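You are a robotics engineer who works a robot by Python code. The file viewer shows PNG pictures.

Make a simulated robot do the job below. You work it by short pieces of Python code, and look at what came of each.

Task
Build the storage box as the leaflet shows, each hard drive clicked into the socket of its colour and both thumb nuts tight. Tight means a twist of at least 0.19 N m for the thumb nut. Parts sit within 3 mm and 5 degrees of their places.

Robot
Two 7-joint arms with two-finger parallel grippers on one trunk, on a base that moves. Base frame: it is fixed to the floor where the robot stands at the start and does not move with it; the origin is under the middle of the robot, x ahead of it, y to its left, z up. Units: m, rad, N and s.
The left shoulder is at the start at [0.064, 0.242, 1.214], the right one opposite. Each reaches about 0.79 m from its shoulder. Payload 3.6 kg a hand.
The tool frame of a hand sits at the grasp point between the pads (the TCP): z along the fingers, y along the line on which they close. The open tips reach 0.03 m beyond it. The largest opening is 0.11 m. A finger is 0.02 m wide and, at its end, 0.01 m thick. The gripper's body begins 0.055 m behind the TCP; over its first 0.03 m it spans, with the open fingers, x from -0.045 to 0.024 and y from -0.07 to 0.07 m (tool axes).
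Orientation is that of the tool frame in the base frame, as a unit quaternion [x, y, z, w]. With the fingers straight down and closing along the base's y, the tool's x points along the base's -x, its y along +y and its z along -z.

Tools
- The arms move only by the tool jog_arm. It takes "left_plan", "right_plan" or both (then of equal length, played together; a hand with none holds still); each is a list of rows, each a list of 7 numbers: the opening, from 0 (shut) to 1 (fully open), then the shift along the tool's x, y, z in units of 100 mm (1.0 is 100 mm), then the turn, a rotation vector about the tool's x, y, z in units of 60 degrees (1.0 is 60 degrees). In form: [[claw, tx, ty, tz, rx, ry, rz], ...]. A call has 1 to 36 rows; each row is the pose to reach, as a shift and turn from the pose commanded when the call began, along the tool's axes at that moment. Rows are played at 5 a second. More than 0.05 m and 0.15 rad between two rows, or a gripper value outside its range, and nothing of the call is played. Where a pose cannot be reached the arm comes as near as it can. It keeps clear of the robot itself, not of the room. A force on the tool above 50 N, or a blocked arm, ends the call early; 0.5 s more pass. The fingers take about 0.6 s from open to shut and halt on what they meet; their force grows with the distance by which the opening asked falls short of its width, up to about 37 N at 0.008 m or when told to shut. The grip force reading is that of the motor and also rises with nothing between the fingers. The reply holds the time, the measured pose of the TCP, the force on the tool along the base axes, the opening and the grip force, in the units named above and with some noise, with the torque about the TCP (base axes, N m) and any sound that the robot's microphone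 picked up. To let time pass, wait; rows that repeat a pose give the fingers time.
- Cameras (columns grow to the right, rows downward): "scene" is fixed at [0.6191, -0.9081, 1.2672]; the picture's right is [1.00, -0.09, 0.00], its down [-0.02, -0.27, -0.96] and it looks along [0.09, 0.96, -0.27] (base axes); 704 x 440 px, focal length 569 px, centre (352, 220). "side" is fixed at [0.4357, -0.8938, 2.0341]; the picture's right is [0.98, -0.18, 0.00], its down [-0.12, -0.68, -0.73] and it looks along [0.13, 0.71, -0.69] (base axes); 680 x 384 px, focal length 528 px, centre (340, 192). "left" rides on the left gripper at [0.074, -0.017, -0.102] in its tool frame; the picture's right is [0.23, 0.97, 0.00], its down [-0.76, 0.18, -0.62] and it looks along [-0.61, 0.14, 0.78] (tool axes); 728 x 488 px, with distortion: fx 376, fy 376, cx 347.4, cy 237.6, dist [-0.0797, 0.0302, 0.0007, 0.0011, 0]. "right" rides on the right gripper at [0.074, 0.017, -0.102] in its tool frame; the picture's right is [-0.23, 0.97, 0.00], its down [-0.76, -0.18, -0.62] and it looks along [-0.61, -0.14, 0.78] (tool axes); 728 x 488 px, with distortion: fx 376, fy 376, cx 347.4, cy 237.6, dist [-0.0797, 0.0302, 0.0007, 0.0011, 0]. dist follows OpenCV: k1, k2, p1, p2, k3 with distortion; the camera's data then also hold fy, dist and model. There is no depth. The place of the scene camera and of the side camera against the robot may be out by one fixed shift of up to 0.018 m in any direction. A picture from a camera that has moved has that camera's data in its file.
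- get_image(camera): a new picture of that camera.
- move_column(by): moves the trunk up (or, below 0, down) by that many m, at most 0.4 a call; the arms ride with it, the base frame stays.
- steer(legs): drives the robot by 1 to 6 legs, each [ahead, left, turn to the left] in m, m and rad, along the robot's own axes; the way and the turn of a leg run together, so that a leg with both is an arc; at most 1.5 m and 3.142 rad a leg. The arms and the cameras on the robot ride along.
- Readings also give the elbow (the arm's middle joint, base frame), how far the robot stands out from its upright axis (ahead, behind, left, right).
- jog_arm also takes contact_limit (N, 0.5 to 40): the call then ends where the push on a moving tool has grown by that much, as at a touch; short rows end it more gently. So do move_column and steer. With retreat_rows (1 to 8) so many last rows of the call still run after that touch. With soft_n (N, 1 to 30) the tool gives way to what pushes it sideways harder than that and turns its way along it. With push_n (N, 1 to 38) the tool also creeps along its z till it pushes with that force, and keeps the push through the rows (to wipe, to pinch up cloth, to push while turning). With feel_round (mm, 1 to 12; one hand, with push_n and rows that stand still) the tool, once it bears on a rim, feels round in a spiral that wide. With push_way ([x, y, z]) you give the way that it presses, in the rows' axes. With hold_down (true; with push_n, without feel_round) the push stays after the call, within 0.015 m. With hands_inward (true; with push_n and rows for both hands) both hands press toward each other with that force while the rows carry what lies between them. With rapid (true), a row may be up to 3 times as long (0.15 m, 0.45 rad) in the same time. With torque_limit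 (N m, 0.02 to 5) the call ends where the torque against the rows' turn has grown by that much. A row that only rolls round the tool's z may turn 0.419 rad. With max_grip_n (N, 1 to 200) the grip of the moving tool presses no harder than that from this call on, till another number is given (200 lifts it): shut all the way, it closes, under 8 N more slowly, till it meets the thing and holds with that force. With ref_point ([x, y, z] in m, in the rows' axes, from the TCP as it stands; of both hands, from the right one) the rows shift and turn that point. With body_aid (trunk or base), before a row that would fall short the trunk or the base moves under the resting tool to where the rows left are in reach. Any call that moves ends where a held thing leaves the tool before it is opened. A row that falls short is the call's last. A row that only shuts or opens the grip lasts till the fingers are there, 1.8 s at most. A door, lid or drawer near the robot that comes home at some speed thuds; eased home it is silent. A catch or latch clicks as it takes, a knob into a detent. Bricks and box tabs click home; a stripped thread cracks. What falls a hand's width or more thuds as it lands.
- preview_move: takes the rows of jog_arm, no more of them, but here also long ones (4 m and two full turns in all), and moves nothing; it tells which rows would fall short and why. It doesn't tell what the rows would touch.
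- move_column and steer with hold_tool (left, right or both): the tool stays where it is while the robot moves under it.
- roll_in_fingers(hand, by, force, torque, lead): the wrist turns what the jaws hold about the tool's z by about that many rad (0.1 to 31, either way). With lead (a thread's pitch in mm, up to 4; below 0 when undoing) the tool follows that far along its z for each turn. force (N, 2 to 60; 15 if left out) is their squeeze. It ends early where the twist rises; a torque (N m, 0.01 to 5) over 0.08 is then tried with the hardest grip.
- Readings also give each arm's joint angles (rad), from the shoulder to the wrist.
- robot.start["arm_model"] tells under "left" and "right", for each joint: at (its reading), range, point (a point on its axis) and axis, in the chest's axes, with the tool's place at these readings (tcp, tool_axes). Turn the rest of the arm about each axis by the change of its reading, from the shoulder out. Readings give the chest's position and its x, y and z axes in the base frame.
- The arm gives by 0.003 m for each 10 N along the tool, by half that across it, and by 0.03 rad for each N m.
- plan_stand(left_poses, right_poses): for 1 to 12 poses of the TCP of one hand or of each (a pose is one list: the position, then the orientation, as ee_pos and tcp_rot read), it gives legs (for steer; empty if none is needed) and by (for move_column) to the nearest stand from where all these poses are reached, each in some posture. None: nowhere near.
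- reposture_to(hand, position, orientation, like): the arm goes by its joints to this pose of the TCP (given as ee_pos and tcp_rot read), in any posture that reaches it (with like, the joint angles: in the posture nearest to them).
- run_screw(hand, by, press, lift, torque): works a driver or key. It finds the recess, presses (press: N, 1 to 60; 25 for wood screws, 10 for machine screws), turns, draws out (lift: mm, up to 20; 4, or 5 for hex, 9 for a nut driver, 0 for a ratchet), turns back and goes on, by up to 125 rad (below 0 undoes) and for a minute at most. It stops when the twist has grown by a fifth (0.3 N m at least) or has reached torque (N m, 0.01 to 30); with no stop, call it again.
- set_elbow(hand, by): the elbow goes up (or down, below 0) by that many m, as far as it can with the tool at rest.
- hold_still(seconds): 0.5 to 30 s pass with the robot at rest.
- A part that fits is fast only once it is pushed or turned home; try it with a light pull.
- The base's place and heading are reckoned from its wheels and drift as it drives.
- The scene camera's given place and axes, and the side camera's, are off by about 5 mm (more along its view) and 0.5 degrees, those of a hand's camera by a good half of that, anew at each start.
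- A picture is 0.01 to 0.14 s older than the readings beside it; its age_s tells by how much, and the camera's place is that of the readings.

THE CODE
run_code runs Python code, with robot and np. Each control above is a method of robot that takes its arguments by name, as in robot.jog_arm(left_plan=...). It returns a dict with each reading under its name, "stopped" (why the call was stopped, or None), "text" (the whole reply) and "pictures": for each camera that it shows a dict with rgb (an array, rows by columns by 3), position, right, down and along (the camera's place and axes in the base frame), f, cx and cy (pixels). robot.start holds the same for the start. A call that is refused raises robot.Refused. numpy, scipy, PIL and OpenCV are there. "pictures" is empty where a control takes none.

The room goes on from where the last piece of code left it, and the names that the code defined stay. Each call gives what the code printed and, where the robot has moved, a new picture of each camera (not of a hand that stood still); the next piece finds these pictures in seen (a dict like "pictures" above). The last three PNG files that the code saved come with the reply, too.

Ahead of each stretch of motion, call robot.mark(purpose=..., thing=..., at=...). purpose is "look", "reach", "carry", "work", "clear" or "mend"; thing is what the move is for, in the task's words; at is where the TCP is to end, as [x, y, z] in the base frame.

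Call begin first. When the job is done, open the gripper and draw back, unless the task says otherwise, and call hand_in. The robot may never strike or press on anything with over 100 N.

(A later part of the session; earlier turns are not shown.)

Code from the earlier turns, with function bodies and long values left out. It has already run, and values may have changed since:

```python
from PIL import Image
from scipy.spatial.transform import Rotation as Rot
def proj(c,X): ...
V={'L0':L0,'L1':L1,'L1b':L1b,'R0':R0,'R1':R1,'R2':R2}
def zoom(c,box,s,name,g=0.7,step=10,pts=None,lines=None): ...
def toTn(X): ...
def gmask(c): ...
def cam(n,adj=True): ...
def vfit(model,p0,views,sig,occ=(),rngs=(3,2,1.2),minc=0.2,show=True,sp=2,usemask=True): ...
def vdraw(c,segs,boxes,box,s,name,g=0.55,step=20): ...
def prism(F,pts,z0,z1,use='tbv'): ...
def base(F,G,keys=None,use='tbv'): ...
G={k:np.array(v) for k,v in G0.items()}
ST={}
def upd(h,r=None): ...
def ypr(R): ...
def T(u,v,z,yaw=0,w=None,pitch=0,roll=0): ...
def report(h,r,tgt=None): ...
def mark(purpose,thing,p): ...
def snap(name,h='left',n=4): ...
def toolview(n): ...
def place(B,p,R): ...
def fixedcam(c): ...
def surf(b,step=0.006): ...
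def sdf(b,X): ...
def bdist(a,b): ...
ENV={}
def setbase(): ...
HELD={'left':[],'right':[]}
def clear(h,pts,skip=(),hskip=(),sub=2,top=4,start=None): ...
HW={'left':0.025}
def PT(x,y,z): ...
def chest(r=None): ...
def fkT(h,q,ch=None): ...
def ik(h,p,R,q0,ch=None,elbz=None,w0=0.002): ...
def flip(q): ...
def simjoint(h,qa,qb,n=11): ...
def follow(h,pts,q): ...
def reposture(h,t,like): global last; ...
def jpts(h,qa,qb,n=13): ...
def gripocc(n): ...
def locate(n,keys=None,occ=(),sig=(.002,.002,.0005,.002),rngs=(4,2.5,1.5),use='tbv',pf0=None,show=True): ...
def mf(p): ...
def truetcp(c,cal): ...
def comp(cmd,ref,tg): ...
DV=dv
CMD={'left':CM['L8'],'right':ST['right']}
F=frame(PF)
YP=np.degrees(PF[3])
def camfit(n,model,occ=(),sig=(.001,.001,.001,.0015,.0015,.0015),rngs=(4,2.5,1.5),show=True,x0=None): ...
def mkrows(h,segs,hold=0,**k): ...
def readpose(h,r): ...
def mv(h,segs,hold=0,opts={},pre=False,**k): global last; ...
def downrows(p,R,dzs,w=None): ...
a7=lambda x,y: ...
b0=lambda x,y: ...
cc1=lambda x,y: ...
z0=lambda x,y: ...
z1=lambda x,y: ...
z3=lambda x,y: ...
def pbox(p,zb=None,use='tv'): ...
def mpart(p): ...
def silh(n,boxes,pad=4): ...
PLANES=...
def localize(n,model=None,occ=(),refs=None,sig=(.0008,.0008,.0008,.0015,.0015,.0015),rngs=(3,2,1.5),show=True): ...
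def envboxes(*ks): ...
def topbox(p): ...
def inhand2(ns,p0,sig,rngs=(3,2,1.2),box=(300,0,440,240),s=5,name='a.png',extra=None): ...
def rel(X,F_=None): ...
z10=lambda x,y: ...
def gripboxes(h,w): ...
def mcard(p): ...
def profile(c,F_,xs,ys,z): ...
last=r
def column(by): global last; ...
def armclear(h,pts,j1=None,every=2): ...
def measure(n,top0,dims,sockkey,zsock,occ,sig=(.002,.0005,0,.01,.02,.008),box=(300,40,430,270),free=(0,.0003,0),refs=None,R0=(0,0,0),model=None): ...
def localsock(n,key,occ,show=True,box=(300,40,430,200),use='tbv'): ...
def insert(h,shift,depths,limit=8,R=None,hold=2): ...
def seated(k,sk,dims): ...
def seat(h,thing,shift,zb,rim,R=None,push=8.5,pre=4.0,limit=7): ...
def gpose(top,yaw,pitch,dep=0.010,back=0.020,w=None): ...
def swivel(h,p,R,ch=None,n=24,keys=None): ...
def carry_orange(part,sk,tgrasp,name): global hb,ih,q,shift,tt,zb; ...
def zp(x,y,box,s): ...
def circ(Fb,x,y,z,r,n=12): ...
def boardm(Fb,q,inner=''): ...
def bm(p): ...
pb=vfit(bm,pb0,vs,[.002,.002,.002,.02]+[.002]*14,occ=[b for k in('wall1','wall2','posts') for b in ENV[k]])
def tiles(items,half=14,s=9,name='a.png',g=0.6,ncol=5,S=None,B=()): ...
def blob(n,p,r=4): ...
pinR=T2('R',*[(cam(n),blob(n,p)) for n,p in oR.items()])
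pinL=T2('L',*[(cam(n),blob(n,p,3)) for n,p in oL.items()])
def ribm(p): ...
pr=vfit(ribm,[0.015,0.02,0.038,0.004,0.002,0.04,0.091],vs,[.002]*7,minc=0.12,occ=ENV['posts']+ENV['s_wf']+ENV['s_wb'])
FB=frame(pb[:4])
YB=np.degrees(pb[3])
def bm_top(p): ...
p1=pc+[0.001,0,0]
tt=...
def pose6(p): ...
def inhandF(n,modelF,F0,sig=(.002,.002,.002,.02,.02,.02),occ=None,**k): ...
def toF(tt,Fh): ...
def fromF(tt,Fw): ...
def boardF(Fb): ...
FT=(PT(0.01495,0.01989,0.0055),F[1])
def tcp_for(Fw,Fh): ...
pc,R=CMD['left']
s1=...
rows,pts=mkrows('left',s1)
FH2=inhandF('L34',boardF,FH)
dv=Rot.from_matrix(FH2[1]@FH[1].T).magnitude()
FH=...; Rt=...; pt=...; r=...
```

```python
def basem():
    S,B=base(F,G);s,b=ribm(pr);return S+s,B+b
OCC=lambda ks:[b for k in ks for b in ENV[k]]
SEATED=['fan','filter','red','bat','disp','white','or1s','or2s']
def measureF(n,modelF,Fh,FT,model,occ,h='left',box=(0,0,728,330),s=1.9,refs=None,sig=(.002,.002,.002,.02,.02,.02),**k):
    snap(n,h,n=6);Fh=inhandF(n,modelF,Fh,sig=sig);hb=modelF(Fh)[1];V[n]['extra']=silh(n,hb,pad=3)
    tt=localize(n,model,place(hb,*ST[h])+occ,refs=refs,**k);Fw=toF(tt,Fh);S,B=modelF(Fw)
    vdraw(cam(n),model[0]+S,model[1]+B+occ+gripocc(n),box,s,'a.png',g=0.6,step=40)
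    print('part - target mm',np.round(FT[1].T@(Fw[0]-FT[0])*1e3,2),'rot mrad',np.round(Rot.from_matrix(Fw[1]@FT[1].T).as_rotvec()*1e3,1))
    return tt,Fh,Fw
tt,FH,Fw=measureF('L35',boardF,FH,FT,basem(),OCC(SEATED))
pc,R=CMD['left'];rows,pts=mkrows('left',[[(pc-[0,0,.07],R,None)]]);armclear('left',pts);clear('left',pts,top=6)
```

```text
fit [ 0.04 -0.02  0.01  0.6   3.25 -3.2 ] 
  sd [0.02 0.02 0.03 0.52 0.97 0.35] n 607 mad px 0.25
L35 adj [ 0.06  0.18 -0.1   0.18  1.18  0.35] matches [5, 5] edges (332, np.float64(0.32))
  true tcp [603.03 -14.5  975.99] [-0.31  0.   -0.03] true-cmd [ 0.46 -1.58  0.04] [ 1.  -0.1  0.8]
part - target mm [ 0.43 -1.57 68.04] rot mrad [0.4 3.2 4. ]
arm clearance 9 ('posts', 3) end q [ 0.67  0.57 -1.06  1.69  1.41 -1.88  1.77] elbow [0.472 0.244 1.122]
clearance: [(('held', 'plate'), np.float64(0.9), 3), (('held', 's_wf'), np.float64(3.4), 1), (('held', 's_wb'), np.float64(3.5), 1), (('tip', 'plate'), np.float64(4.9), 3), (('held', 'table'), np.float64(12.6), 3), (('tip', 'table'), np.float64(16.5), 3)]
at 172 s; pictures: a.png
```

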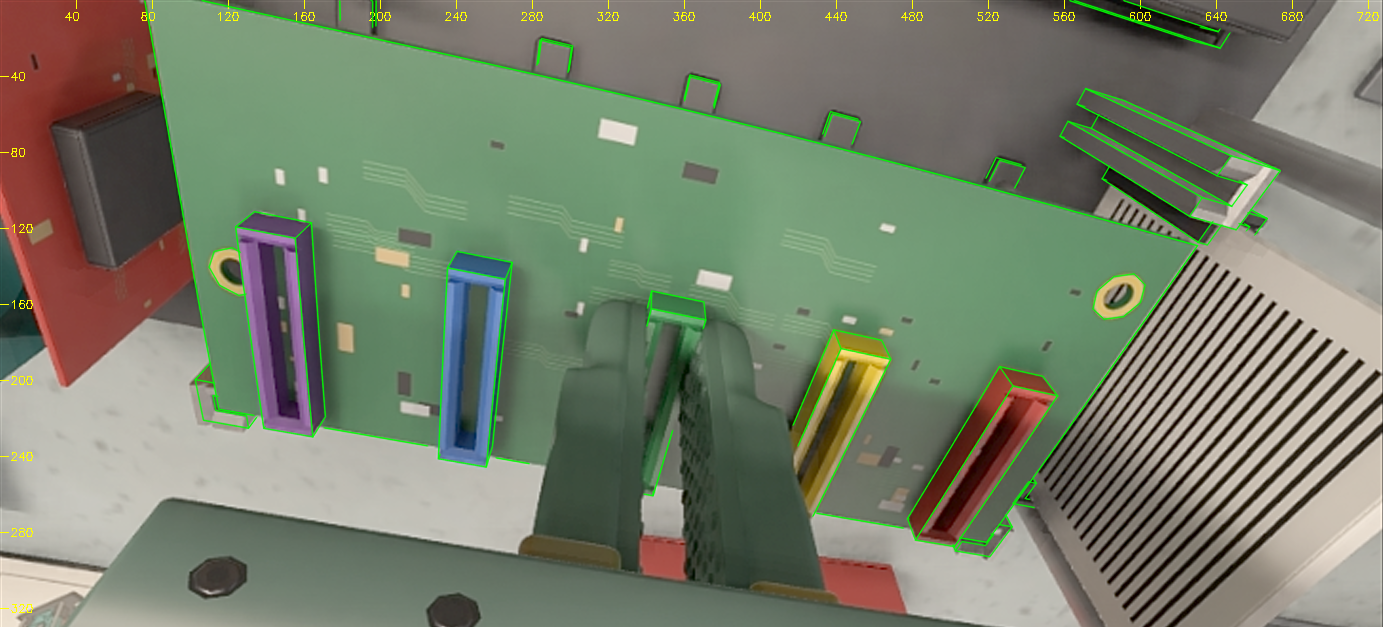

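```python
def elbow(h,by):
    global last
    r=robot.set_elbow(hand=h,by=by);last=r;old=ST[h];upd(h);report(h,r);print('  moved',np.round((ST[h][0]-old[0])*1e3,1),r[h+'_joint angles'],toTn(r[h+'_elbow']));CMD[h]=CMD[h];return r
def corr(h,tt,Fw,FT,dz,rot=(1,1,1)):
    """command that puts the held part dz over its target"""
    dR=Rot.from_rotvec(Rot.from_matrix(FT[1]@Fw[1].T).as_rotvec()*np.array(rot))
    pnew=FT[0]+[0,0,dz]+dR.apply(tt[0]-Fw[0]);return CMD[h][0]+(pnew-tt[0]),dR*CMD[h][1]
r=elbow('left',0.08);print(r['text'][:300])
tt,FH,Fw=measureF('L36',boardF,FH,FT,basem(),OCC(SEATED))
```

```text
t=173.4 left p=[603.1 -14.6 975.6] ypr=[-0.33 -0.04  0.  ] F=[-0.1 -0.5 -0.8] M=[-0.02 -0.01 -0.02] w=0.0099 gf=36.7 stopped=None
  moved [ 0.1  0.1 -0.3] [1.183, 0.712, -1.581, 1.855, 1.667, -1.66, 1.939] [0.5385 0.2633 1.2309]
time_s: 173.4
left_ee_pos: [0.5599, 0.222, 0.9756]
left_tcp_rot: [-0.197, 0.98, 0.0, 0.001]
left_wrist_force: [0.1, -0.5, -0.8]
left_moment: [-0.01, -0.02, -0.02]
left_width: 0.0099
left_gripper_force: 36.7
left_joint angles: [1.183, 0.712, -1.581, 1.855, 1.667, -1.66, 1.939]
left_elbow: [0.3928, 0.
fit [ 0.    0.   -0.   -0.23 -0.37  0.13] 
  sd [0.02 0.02 0.03 0.51 0.96 0.34] n 608 mad px 0.23
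L36 adj [ 0.04  0.15 -0.2  -0.51  0.88  0.39] matches [5, 3] edges (332, np.float64(0.35))
  true tcp [603.1  -14.41 975.84] [-0.32 -0.06 -0.06] true-cmd [ 0.52 -1.49 -0.11] [ 1.4 -1.1  0.7]
part - target mm [ 0.52 -1.46 67.89] rot mrad [1.1 1.8 3.7]
at 173 s; pictures: scene, side, a.png
```

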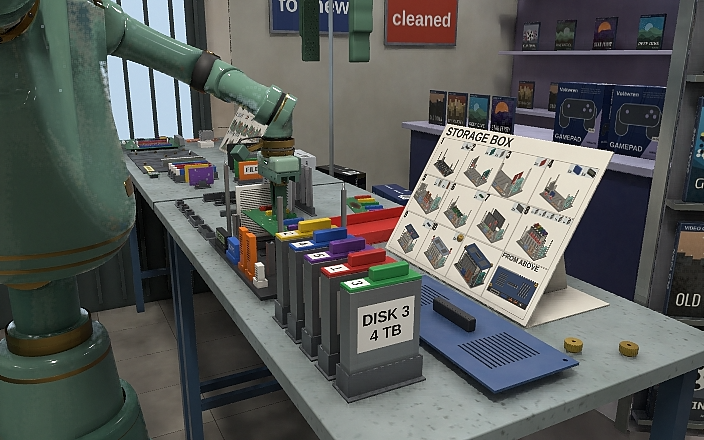

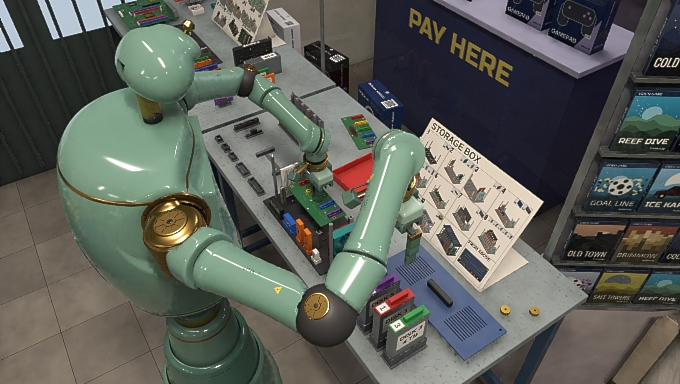

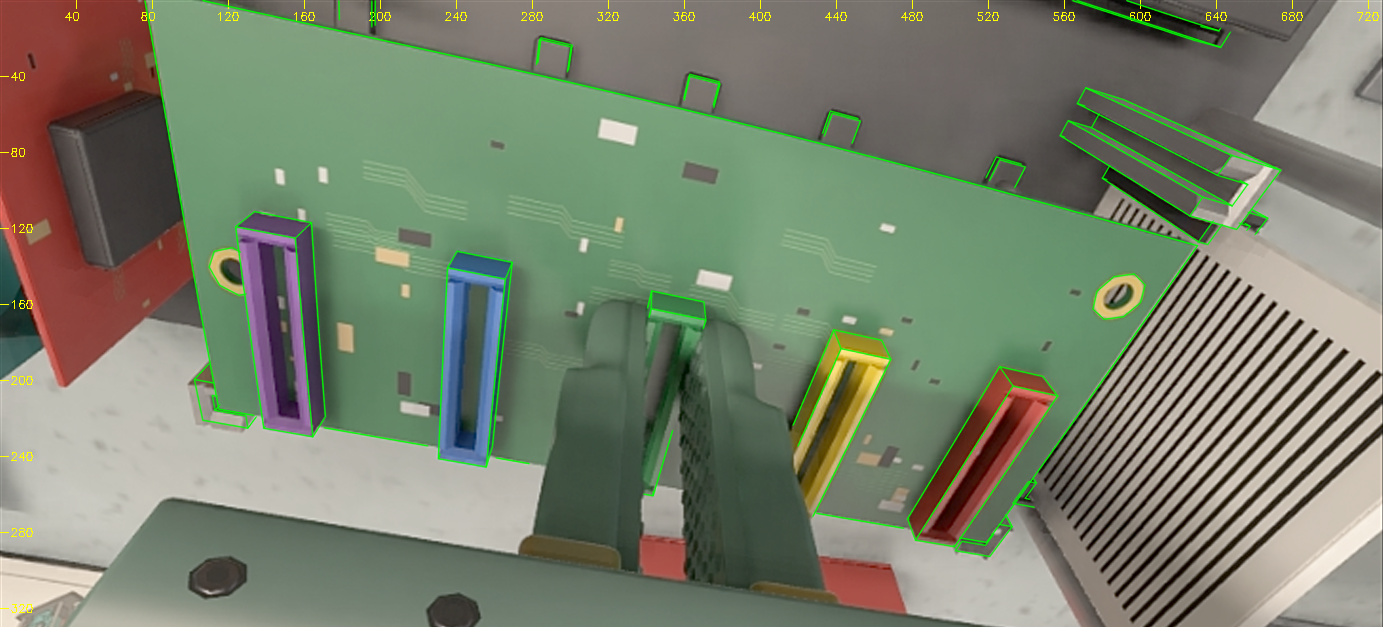

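```python
p1,R1=corr('left',tt,Fw,FT,0.014,rot=(0,0,1));z0=CMD['left'][0][2];D=(z0-p1[2])*1e3
r=mv('left',[downrows([p1[0],p1[1],z0],R1,[3,10,20,32,43,D-3,D])],hold=1,opts=dict(contact_limit=5))
print(r['left_joint angles'],toTn(r['left_elbow']))
tt,FH,Fw=measureF('L37',boardF,FH,FT,basem(),OCC(SEATED))
```

```text
t=176.1 left p=[601.8 -11.9 922.9] ypr=[-0.3   0.05  0.04] F=[ 0.  -0.4  0.1] M=[-0.02 -0.01  0.04] w=0.0099 gf=36.2 stopped=None
   miss mm=[-0.31 -0.47  0.85] mrad=[-0.3  0.8  4.7] ee-cam=[-0.1  2.7 -2.1]
[1.073, 0.675, -1.588, 1.745, 1.534, -1.552, 1.852] [0.5288 0.2569 1.2023]
fit [-0.06  0.02  0.04  0.69 -3.24  0.39] 
  sd [0.02 0.02 0.03 0.5  0.93 0.34] n 605 mad px 0.23
L37 adj [ 0.89 -0.48  1.07  0.26 -0.14  0.05] matches [] edges (467, np.float64(0.25))
  true tcp [601.83 -11.03 921.77] [-0.31  0.07  0.05] true-cmd [-0.24  0.43 -0.3 ] [-0.4  1.1  4.6]
part - target mm [-0.79  1.86 13.78] rot mrad [-1.5  0.7  3.6]
at 176 s; pictures: scene, left, side, a.png
```

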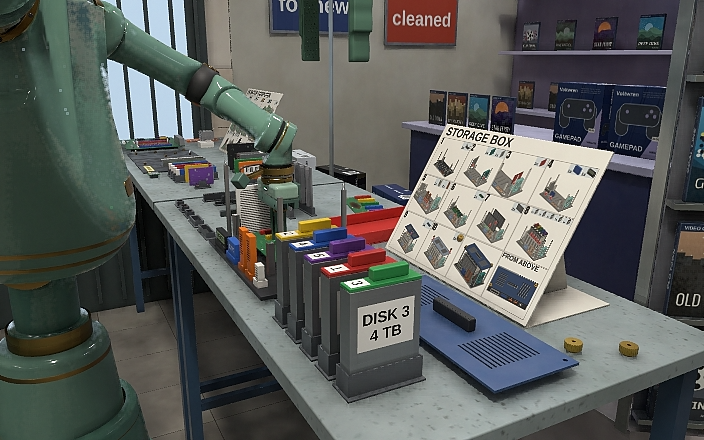

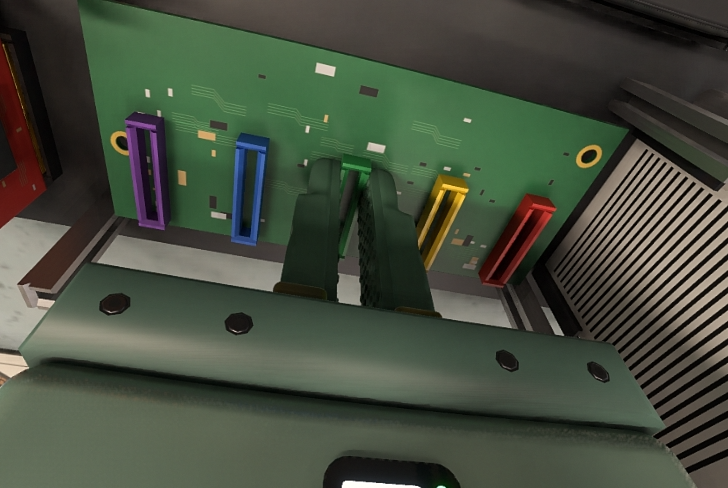

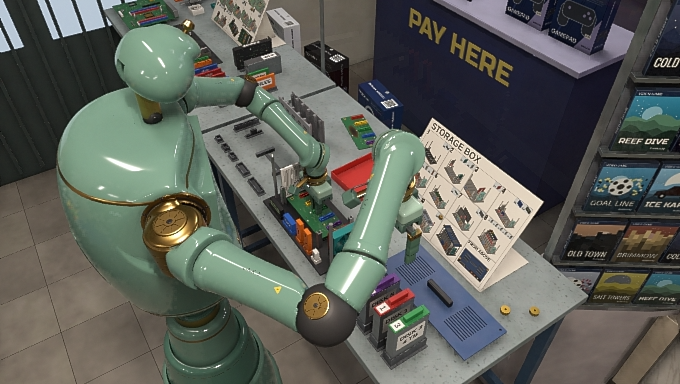

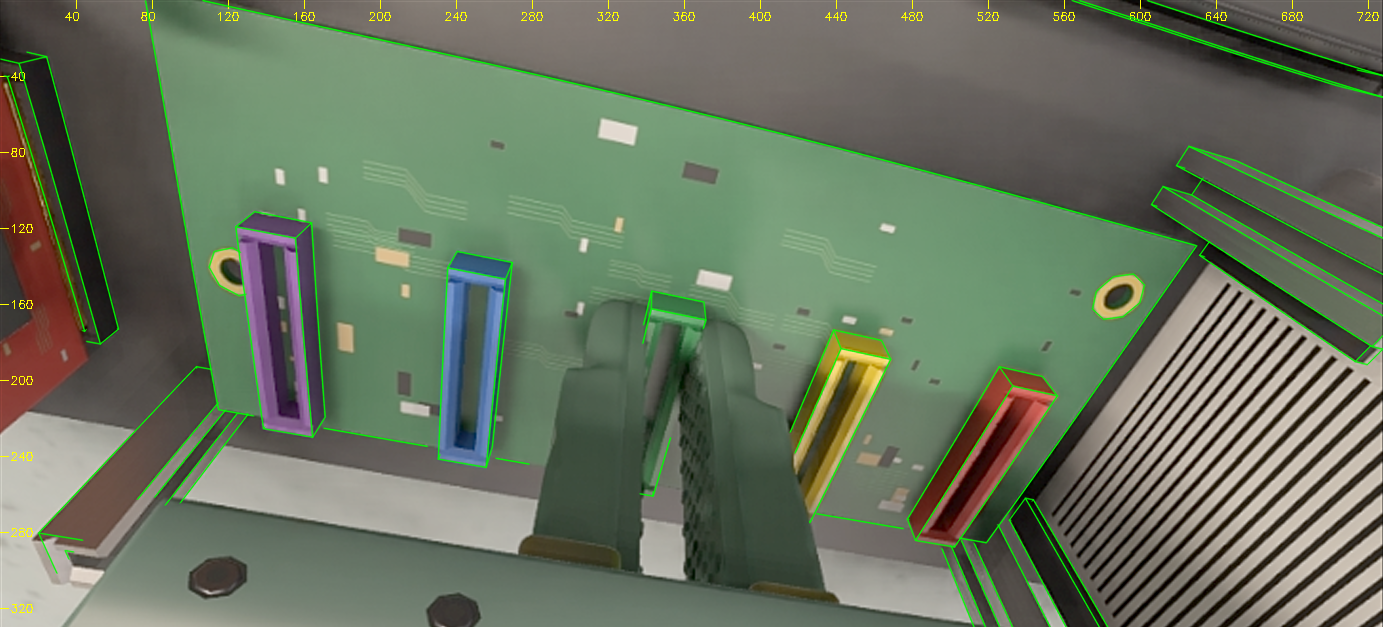

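```python
hb=boardF(FH)[1];occ=place(hb,*ST['left'])+OCC(SEATED)
for sg in [(.0008,)*3+(.0015,)*3,(.002,)*3+(.003,)*3]:
    tt=localize('L37',basem(),occ,sig=sg,rngs=(4,3,2,1.5,1.2));Fw=toF(tt,FH)
    print('part - target mm',np.round(FT[1].T@(Fw[0]-FT[0])*1e3,2),'rot mrad',np.round(Rot.from_matrix(Fw[1]@FT[1].T).as_rotvec()*1e3,1))
S,B=basem();s2,b2=boardF(Fw)
a=vdraw(cam('L37'),S,B+b2+OCC(SEATED),(0,140,160,320),4,None,g=0.5);b=vdraw(cam('L37'),S,B+b2+OCC(SEATED),(560,50,728,230),4,None,g=0.5)
Image.fromarray(np.hstack([a,b])).save('a.png')
a=zoom(cam('L37'),(0,140,160,320),4,None,g=0.5,step=20);b=zoom(cam('L37'),(560,50,728,230),4,None,g=0.5,step=20)
Image.fromarray(np.hstack([a,b])).save('b.png')
```

```text
L37 adj [ 0.88 -0.49  1.08  0.22 -0.11  0.03] matches [] edges (472, np.float64(0.26))
  true tcp [601.83 -11.04 921.75] [-0.3   0.06  0.05] true-cmd [-0.24  0.43 -0.32] [-0.4  1.   4.6]
part - target mm [-0.79  1.86 13.76] rot mrad [-1.4  0.7  3.6]
L37 adj [ 1.01 -0.47  1.1   0.49 -0.65 -0.03] matches [] edges (470, np.float64(0.26))
  true tcp [601.82 -10.98 921.73] [-0.32  0.07  0.08] true-cmd [-0.25  0.48 -0.34] [-0.9  1.2  4.4]
part - target mm [-0.81  1.9  13.75] rot mrad [-2.   0.8  3.3]
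at 176 s; pictures: a.png, b.png
```

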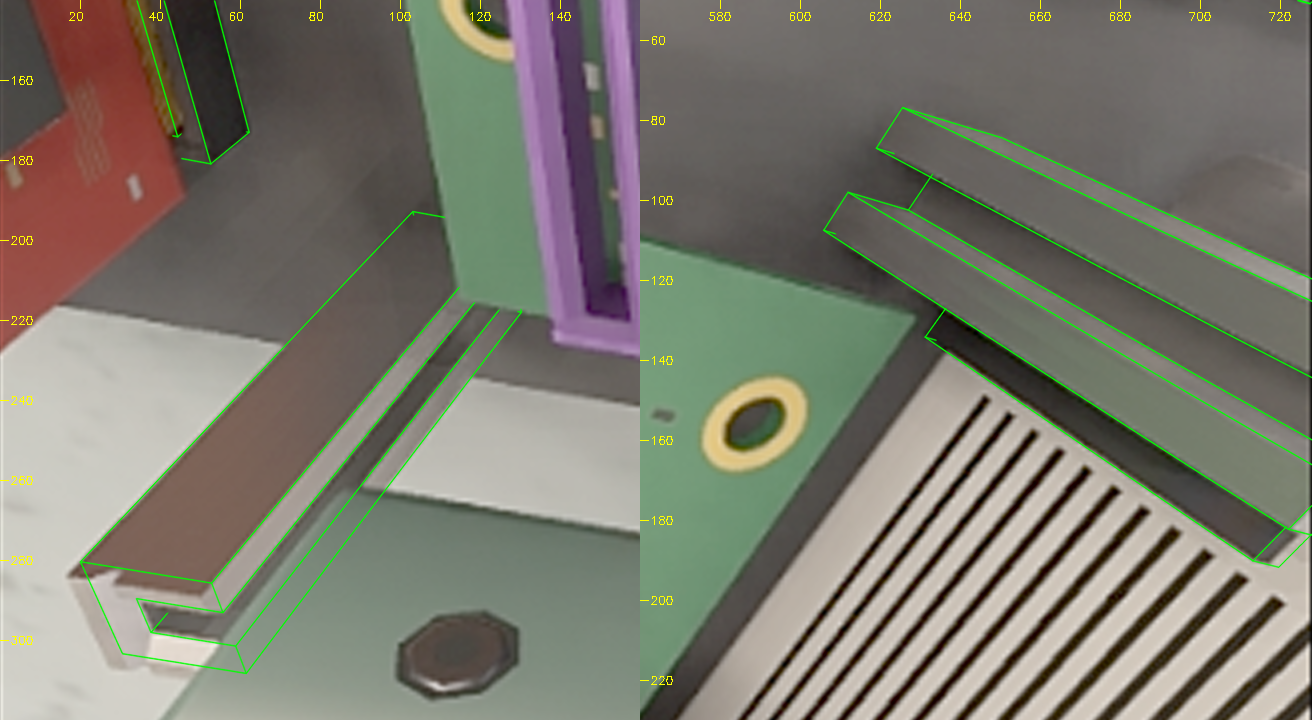

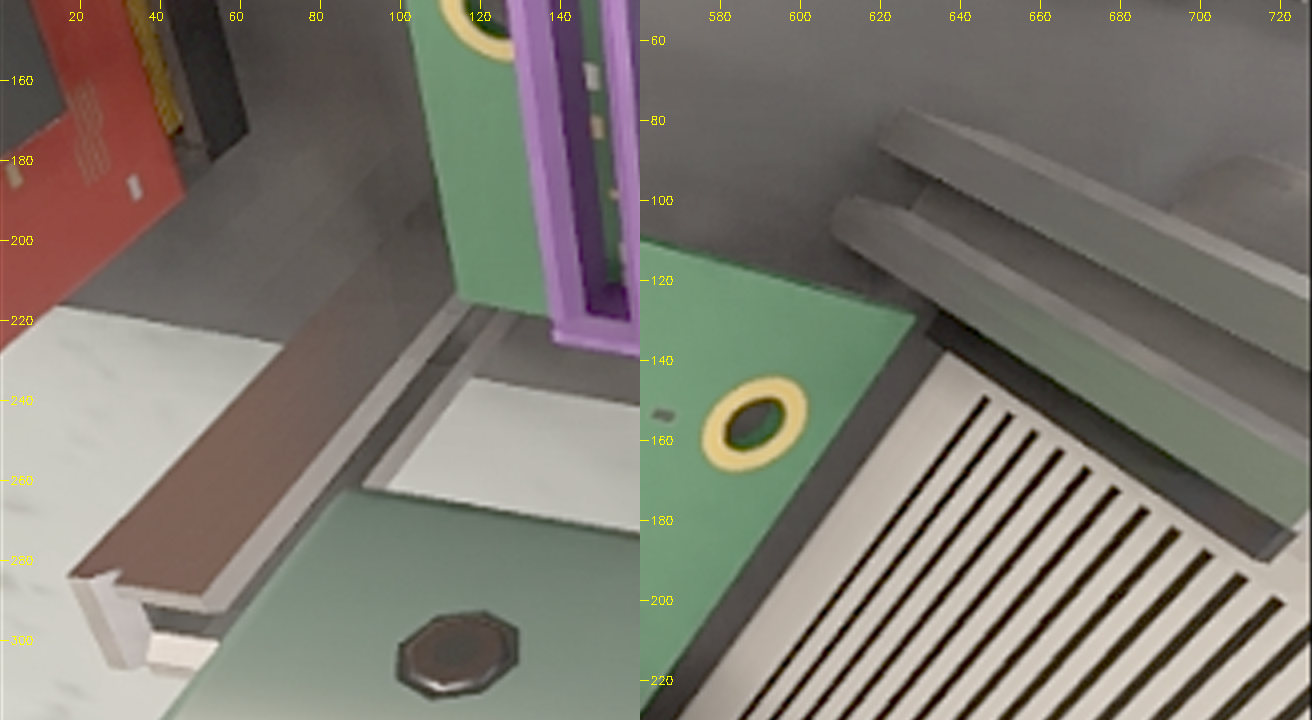

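```python
p1,R1=corr('left',tt,Fw,FT,0.0113,rot=(0,0,0.5))
r=mv('left',[downrows(p1,R1,[-1,0])],hold=1,opts=dict(contact_limit=4))
tt,FH,Fw=measureF('L38',boardF,FH,FT,basem(),OCC(SEATED),rngs=(4,3,2,1.5,1.2))
c=cam('L38');a=zoom(c,(100,120,150,165),12,None,g=0.45,pts=[proj(c,pinR)]);b=zoom(c,(565,135,615,180),12,None,g=0.45,pts=[proj(c,pinL)]);Image.fromarray(np.hstack([a,b])).save('a.png')
```

```text
t=176.8 left p=[603.6 -12.4 920.3] ypr=[-0.83  0.03  0.01] F=[-0.8  0.1 -1.3] M=[0.03 0.01 0.01] w=0.0099 gf=36.8 stopped=None
   miss mm=[0.7  1.01 0.64] mrad=[ 0.4  0.4 -2.8] ee-cam=[-0.8 -0.1  0. ]
fit [ 0.    0.   -0.    0.16 -0.07  0.17] 
  sd [0.02 0.02 0.03 0.51 0.93 0.34] n 602 mad px 0.22
L38 adj [-0.43 -0.21  0.44  0.52  0.05 -0.34] matches [] edges (442, np.float64(0.28))
  true tcp [603.7  -12.77 919.74] [-0.81  0.06  0.02] true-cmd [0.84 0.61 0.12] [ 0.1  0.9 -2.5]
part - target mm [ 1.1   0.2  11.76] rot mrad [-1.2  0.5 -5.4]
at 177 s; pictures: scene, side, a.png
```

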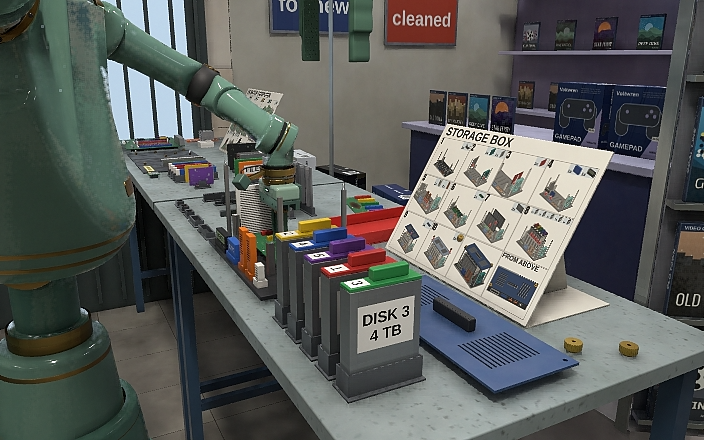

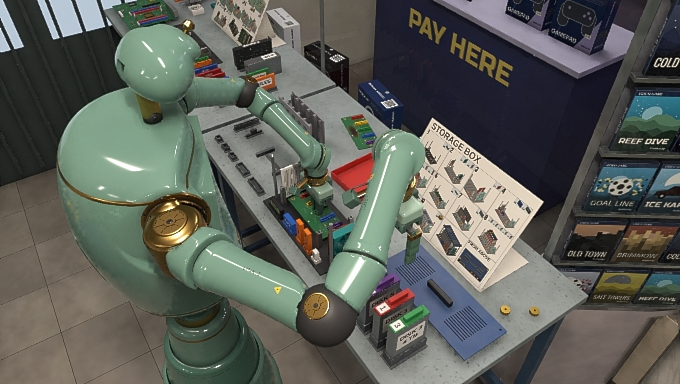

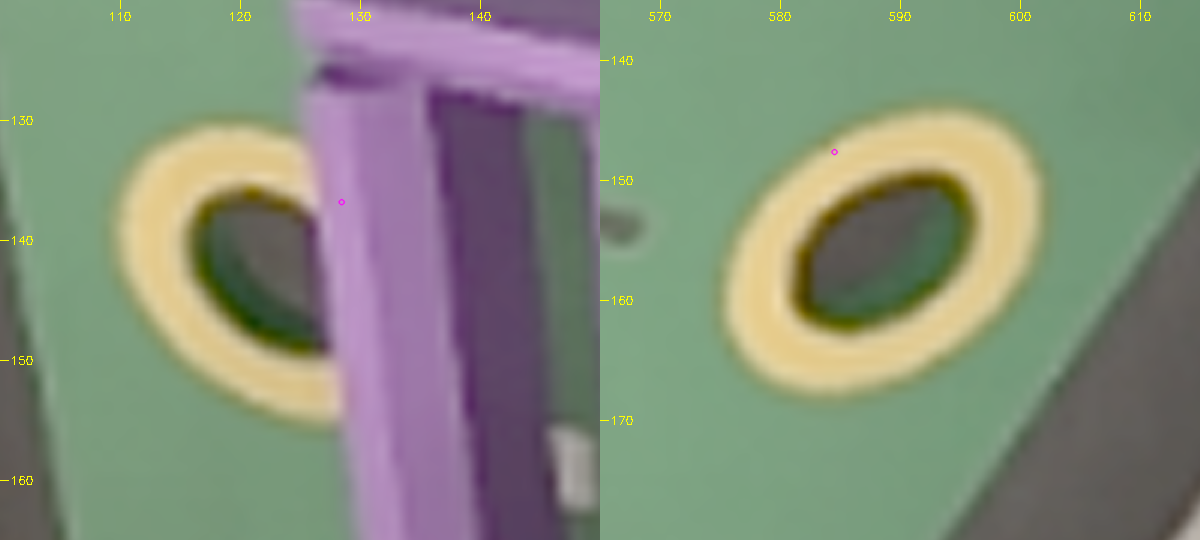

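```python
R1=Rot.from_rotvec([0,0,0.0035])*CMD['left'][1]
r=insert('left',(-0.0008,-0.0001),[0.7,2.2,4,6.5,9,11,12.5,14],limit=7,R=R1,hold=1);print(r['heard'])
tt,FH3,Fw=measureF('L39',boardF,FH,FT,basem(),OCC(SEATED),rngs=(4,3,2,1.5,1.2))
c=cam('L39');a=zoom(c,(100,120,150,165),12,None,g=0.45,pts=[proj(c,pinR)]);b=zoom(c,(565,135,615,180),12,None,g=0.45,pts=[proj(c,pinL)]);Image.fromarray(np.hstack([a,b])).save('a.png')
```

```text
t=179.1 left p=[602.  -14.8 910.5] ypr=[-0.3  -0.1   0.09] F=[0.2 1.1 0.9] M=[-0.01 -0.05 -0.01] w=0.0099 gf=37.3 stopped=stopped in row 9 (left hand): the force on the tool changed by as much as was asked; the commanded pose now lies on the row's line, as far along as the tool got
   miss mm=[-0.02 -1.37  4.89] mrad=[-1.1 -1.9  2.9] ee-cam=[-1.   1.5 -0.4]
   ["stopped in row 9 (left hand): the force on the tool changed by as much as was asked; the commanded pose now lies on the row's line, as far along as the tool got"]
went down 10.0 mm
Traceback (most recent call last):
  File "code115", line 2, in <module>
    r=insert('left',(-0.0008,-0.0001),[0.7,2.2,4,6.5,9,11,12.5,14],limit=7,R=R1,hold=1);print(r['heard'])
                                                                                              ~^^^^^^^^^
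KeyError: 'heard'
at 179 s; pictures: scene, left, side
```

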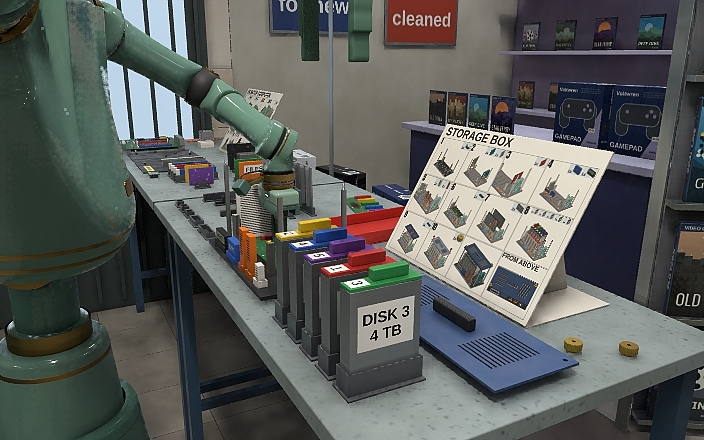

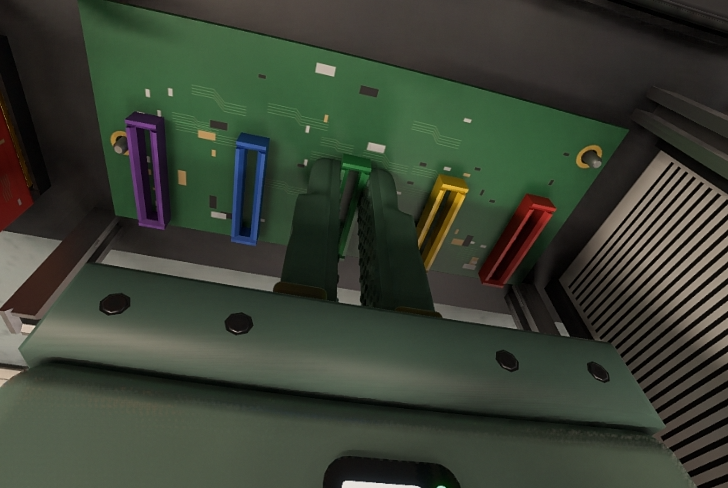

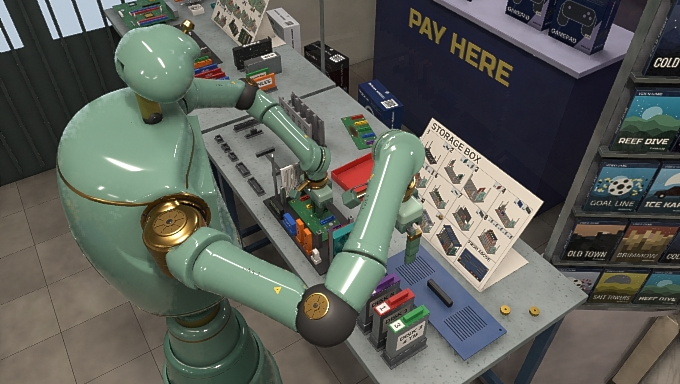

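```python
tt,FH3,Fw=measureF('L39',boardF,FH,FT,basem(),OCC(SEATED),rngs=(4,3,2,1.5,1.2))
c=cam('L39');a=zoom(c,(100,120,150,165),12,None,g=0.45,pts=[proj(c,pinR)]);b=zoom(c,(565,135,615,180),12,None,g=0.45,pts=[proj(c,pinL)]);Image.fromarray(np.hstack([a,b])).save('a.png')
# board thickness from the close side view
vs={n:cam(n) for n in['L20','L21','L27','L31']}
def thm(p):
    S=prism(FB,[(-pb[4],-pb[5]),(-pb[4],pb[5]),(pb[4],pb[5]),(pb[4],-pb[5])],-p[0],0,'b');return S[:1],[]
print(vfit(thm,[0.003],vs,[0.001],rngs=(1.5,1.2)))
print(CMD['left'][0],last['text'])
```

```text
fit [ 0.   -0.    0.01 -0.87  0.62  0.57] 
  sd [0.02 0.02 0.03 0.52 0.97 0.35] n 606 mad px 0.25
L39 adj [1.18 0.05 1.38 0.22 1.06 0.87] matches [] edges (366, np.float64(0.3))
  true tcp [602.6  -13.36 909.44] [-0.3  -0.07  0.02] true-cmd [ 0.54  0.11 -0.2 ] [ 0.2 -1.4  2.9]
part - target mm [ 0.07 -0.44  1.44] rot mrad [-0.1 -1.2  3. ]
fit [2.68] 
  sd [0.09] n 55 mad px 0.36
[0.0027]
[ 0.6021 -0.0135  0.9096] time_s: 179.1
left_ee_pos: [0.5585, 0.2226, 0.9101]
left_tcp_rot: [-0.197, 0.98, 0.0, 0.001]
left_wrist_force: [-0.2, 1.1, 0.9]
left_moment: [0.01, -0.05, -0.01]
left_width: 0.0099
left_gripper_force: 37.3
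left_joint angles: [1.051, 0.656, -1.59, 1.707, 1.508, -1.527, 1.831]
left_elbow: [0.3881, 0.4349, 1.193]
right_ee_pos: [0.6422, -0.2397, 1.2888]
right_tcp_rot: [-0.2, 0.98, 0.001, 0.003]
right_wrist_force: [-0.3, -0.6, 0.4]
right_moment: [0.02, 0.01, 0.0]
right_width: 0.11
right_gripper_force: 0.1
right_joint angles: [1.745, 0.991, -1.274, 1.848, -2.377, 2.508, 2.791]
right_elbow: [0.4831, -0.4535, 1.3711]
left joints allow a turn about the tool's z of: [4.712, -1.047]
trunk travel left (down, up): [-0.452, 0.312]
robot x, y, heading: [0.1862, -0.0063, 0.145]
stands out: [0.467, 0.327, 0.473, 0.56]
chest position: [0.2036, -0.0036, 1.3382]
chest axes: [[0.989, 0.1406, -0.0464], [-0.1408, 0.99, 0.0001], [0.0459, 0.0064, 0.9989]]
stopped in row 9 (left hand): the force on the tool changed by as much as was asked; the commanded pose now lies on the row's line, as far along as the tool got
at 179 s; pictures: a.png
```

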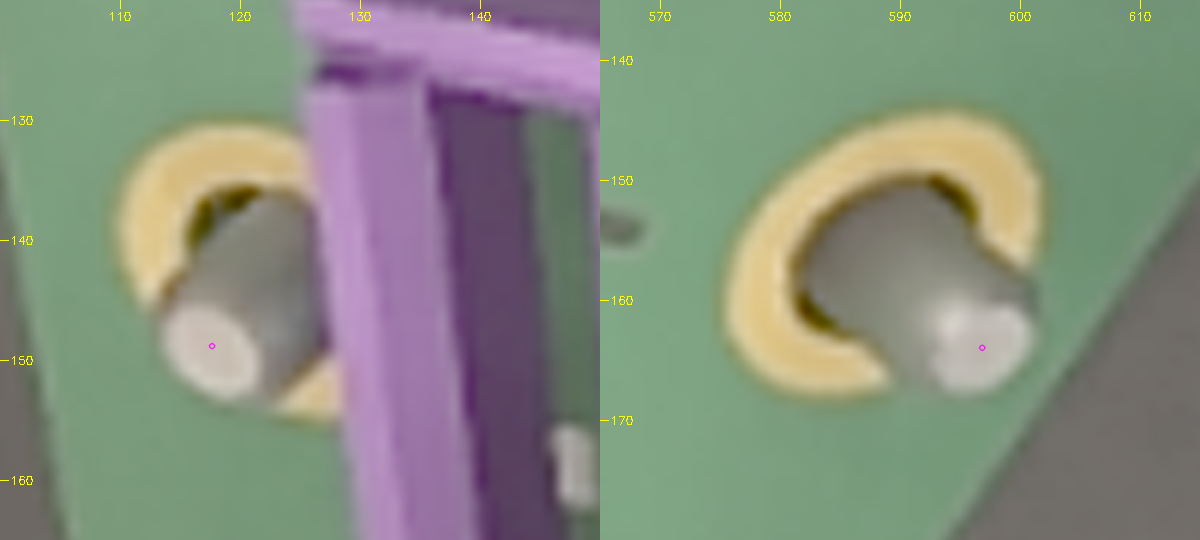

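```python
mark('work','green backplane board',CMD['left'][0]-[0,0,0.001])
r=mv('left',[downrows(*CMD['left'],[2.5,5,7])],hold=2)
tt,FH3,Fw=measureF('L40',boardF,FH,FT,basem(),OCC(SEATED),rngs=(4,3,2,1.5,1.2))
```

```text
t=180.2 left p=[601.8 -14.9 910.5] ypr=[-0.28 -0.16  0.13] F=[-0.3  3.2 18.8] M=[ 0.07 -0.06  0.03] w=0.0099 gf=36.9 stopped=None
   miss mm=[-0.25 -1.4   7.82] mrad=[-1.8 -2.8  3.2] ee-cam=[-0.9  1.6 -0.4]
   ['left_mean force: [-2.01, 2.55, 17.62]', 'right_mean force: [0.04, 0.12, -0.38]']
fit [ 0.01  0.01 -0.   -1.75  1.41  0.42] 
  sd [0.02 0.02 0.03 0.52 0.97 0.35] n 604 mad px 0.25
L40 adj [1.23 0.08 1.37 0.17 1.07 0.84] matches [] edges (364, np.float64(0.28))
  true tcp [602.39 -13.33 909.42] [-0.28 -0.13  0.05] true-cmd [0.33 0.13 6.78] [-0.5 -2.4  3.2]
part - target mm [-0.11 -0.43  1.43] rot mrad [ 0.  -1.4  3.4]
at 180 s; pictures: scene, side, a.png
```

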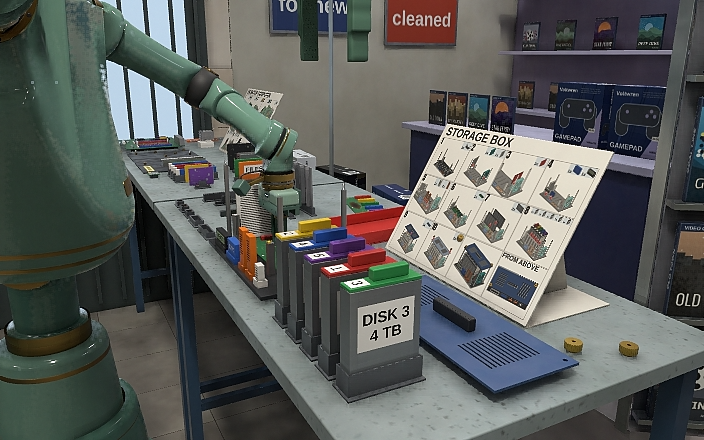

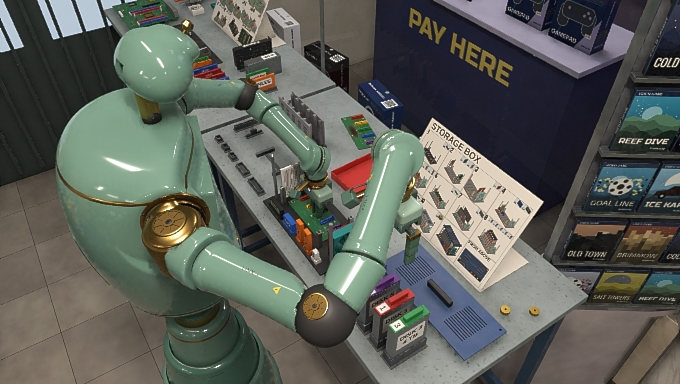

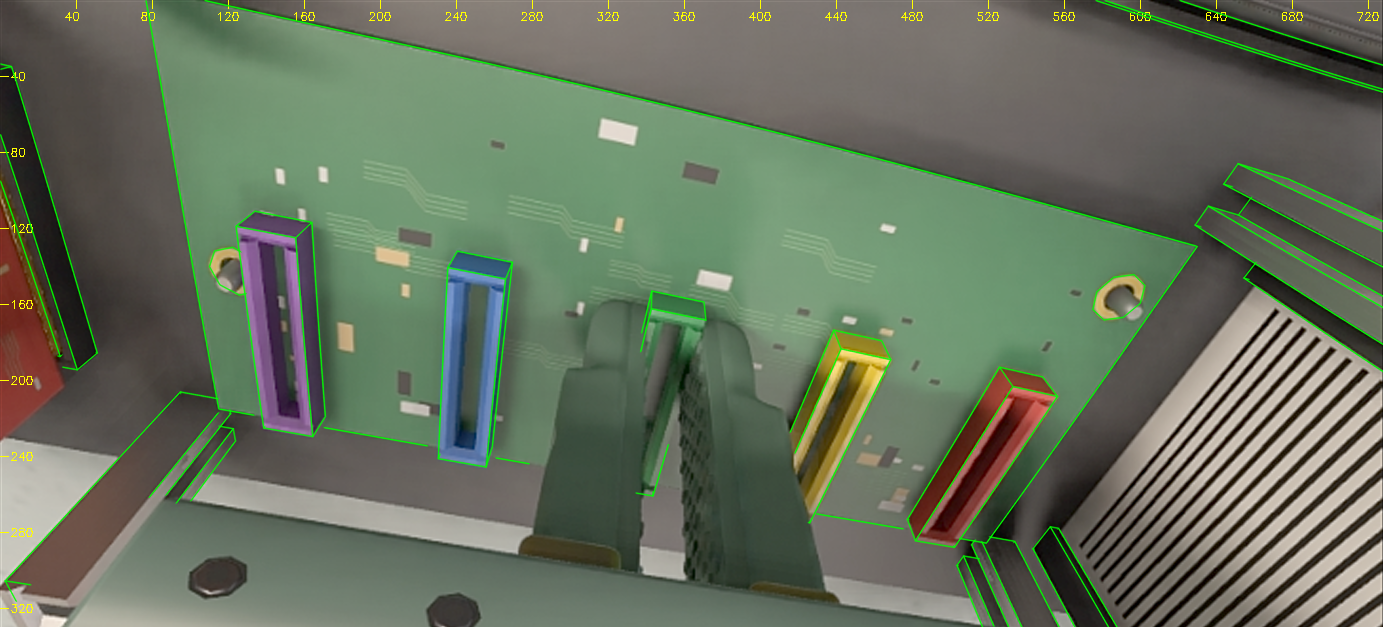

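```python
S,B=ribm(pr)
X=PT(-0.022,-0.071,0.002)
tiles([(n,X) for n in['L8','L9','L15','L18','L26']]+[(n,PT(0.052,-0.071,0.002)) for n in['L9','L18','L26','L28','L30']],half=16,s=8,name='a.png',S=S,B=B)
tiles([(n,X) for n in['L8','L9','L15','L18','L26']]+[(n,PT(0.052,-0.071,0.002)) for n in['L9','L18','L26','L28','L30']],half=16,s=8,name='b.png')
S,B=boardm(FB,np.r_[pb[4:6],0.003,pb[7:]])
tiles([(n,FB[0]+FB[1]@[-0.044,y,0]) for n,y in[('L20',0),('L21',0),('L21',0.05),('L27',0),('L31',0)]]+[('L5',FB[0]+FB[1]@[0.044,-0.03,0]),('L4',FB[0]+FB[1]@[0.044,-0.05,0]),('L25',FB[0]+FB[1]@[0.0,0.1,0]),('L27',FB[0]+FB[1]@[0.0,0.1,0]),('L29',FB[0]+FB[1]@[0.0,0.1,0])],half=12,s=11,name='c.png',S=S,B=B)
```

```text
at 180 s; pictures: a.png, b.png, c.png
```

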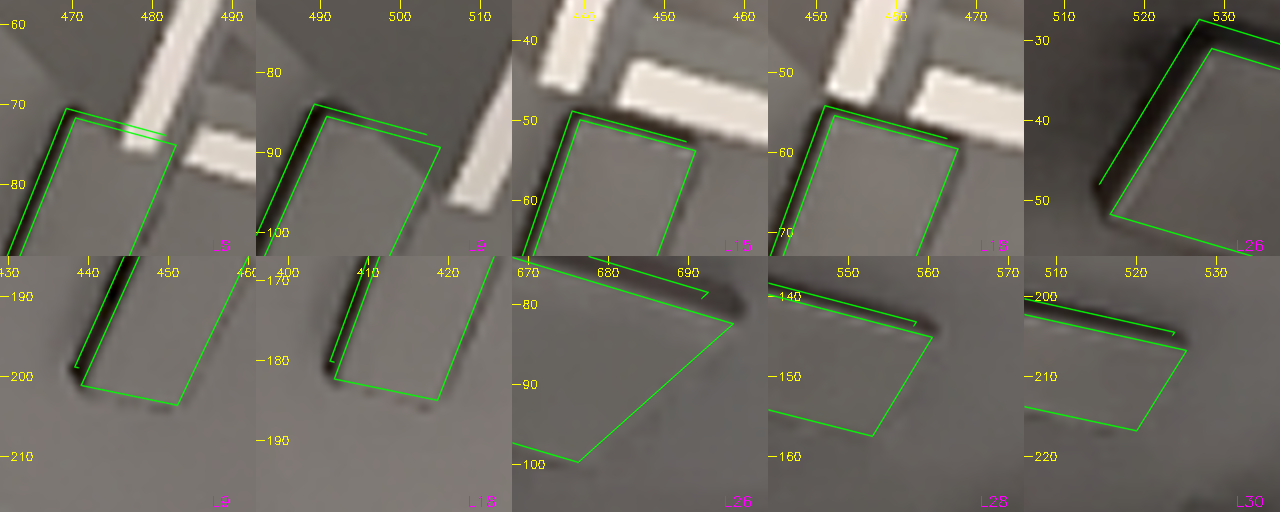

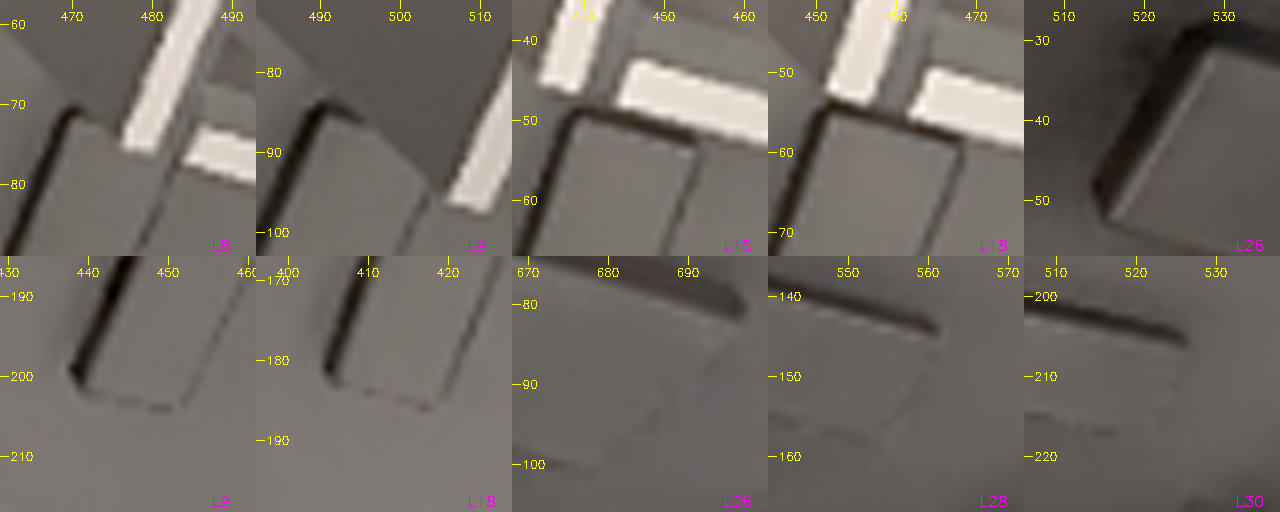

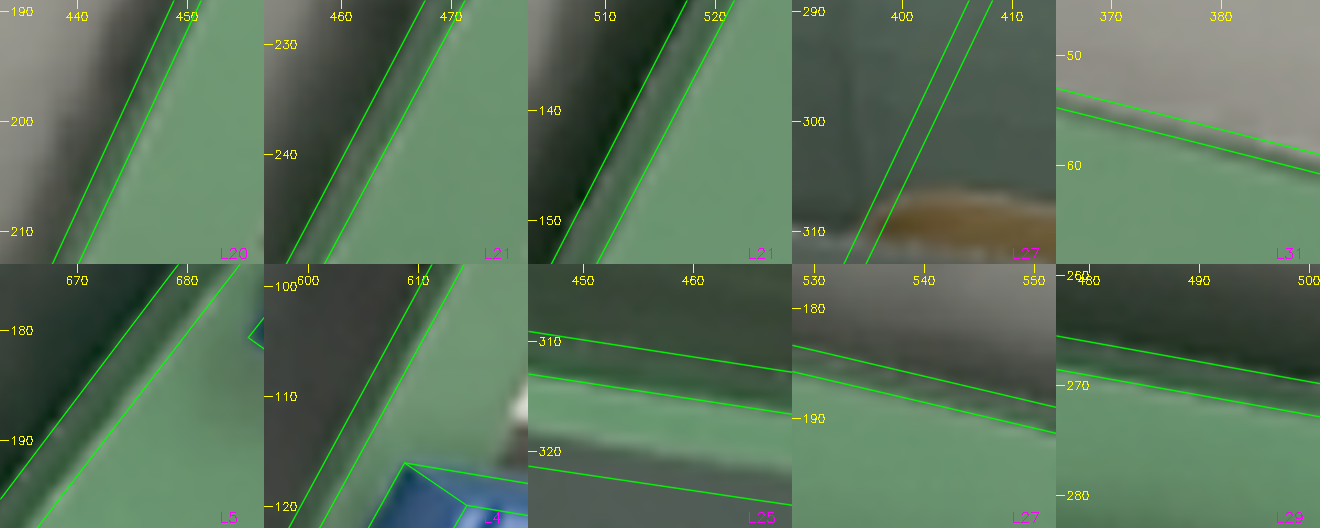

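```python
FBs=Fw
Wc=np.array([[0.741,0.257,0.987],[0.741,0.476,0.987],[0.799,0.257,0.987],[0.799,0.476,0.987],[0.741,0.257,0.862],[0.741,0.476,0.862]])
for n in V:
    if V[n].get('hand')!='left': continue
    c=cam(n);P=proj(c,Wc);m=gmask(dict(c,extra=[]));z=(Wc-c['position'])@c['along'];ang=z/np.linalg.norm(Wc-c['position'],axis=1)
    s=[np.round(p).astype(int).tolist() if a>0.6 and 0<p[0]<727 and 0<p[1]<487 and m[int(p[1]),int(p[0])] else None for p,a in zip(P,ang)]
    if any(s): print(n,n in DV,s)
zoom(V['L1'],(350,180,620,330),5,'a.png',g=0.6,step=20)
zoom(V['L4'],(400,100,728,400),3.5,'b.png',g=0.6,step=20)
zoom(V['L12'],(400,200,728,420),4,'c.png',g=0.6,step=20)
```

```text
L0 True [None, None, None, None, [399, 268], None]
L1 True [[397, 262], [590, 257], [394, 298], None, [388, 201], [545, 197]]
L1b False [[397, 262], [590, 257], [395, 297], None, [388, 200], [546, 197]]
L2 True [[692, 349], None, [659, 382], None, [618, 259], None]
L3 True [None, None, None, None, [365, 277], None]
L4 True [[568, 182], None, [461, 168], None, [495, 101], None]
L5 True [[700, 311], None, [529, 297], None, [542, 141], None]
L6 True [[287, 87], None, [243, 124], None, [301, 56], None]
L7 True [[341, 138], [498, 266], None, None, [343, 91], [468, 202]]
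L8 True [None, None, None, None, [708, 324], None]
L10 True [[703, 352], None, [658, 383], None, [628, 264], None]
L11 False [None, None, None, None, None, [241, 229]]
L12 True [None, [714, 379], None, [665, 411], [454, 248], [631, 279]]
L13 False [None, None, None, None, [468, 291], [662, 322]]
L15 True [None, None, None, None, [709, 328], None]
L16 True [None, None, None, None, [722, 338], None]
L17 True [None, None, None, None, [725, 341], None]
L18 True [None, None, None, None, [727, 343], None]
L19 True [[695, 321], None, [654, 354], None, [625, 244], None]
L20 True [None, None, None, None, [634, 279], None]
L21 True [None, None, None, None, [673, 314], None]
L25 True [None, None, None, None, None, [693, 272]]
L34 False [None, None, None, None, None, [518, 285]]
L35 True [None, None, None, None, [600, 322], None]
L36 True [None, None, None, None, [600, 321], None]
at 180 s; pictures: a.png, b.png, c.png
```

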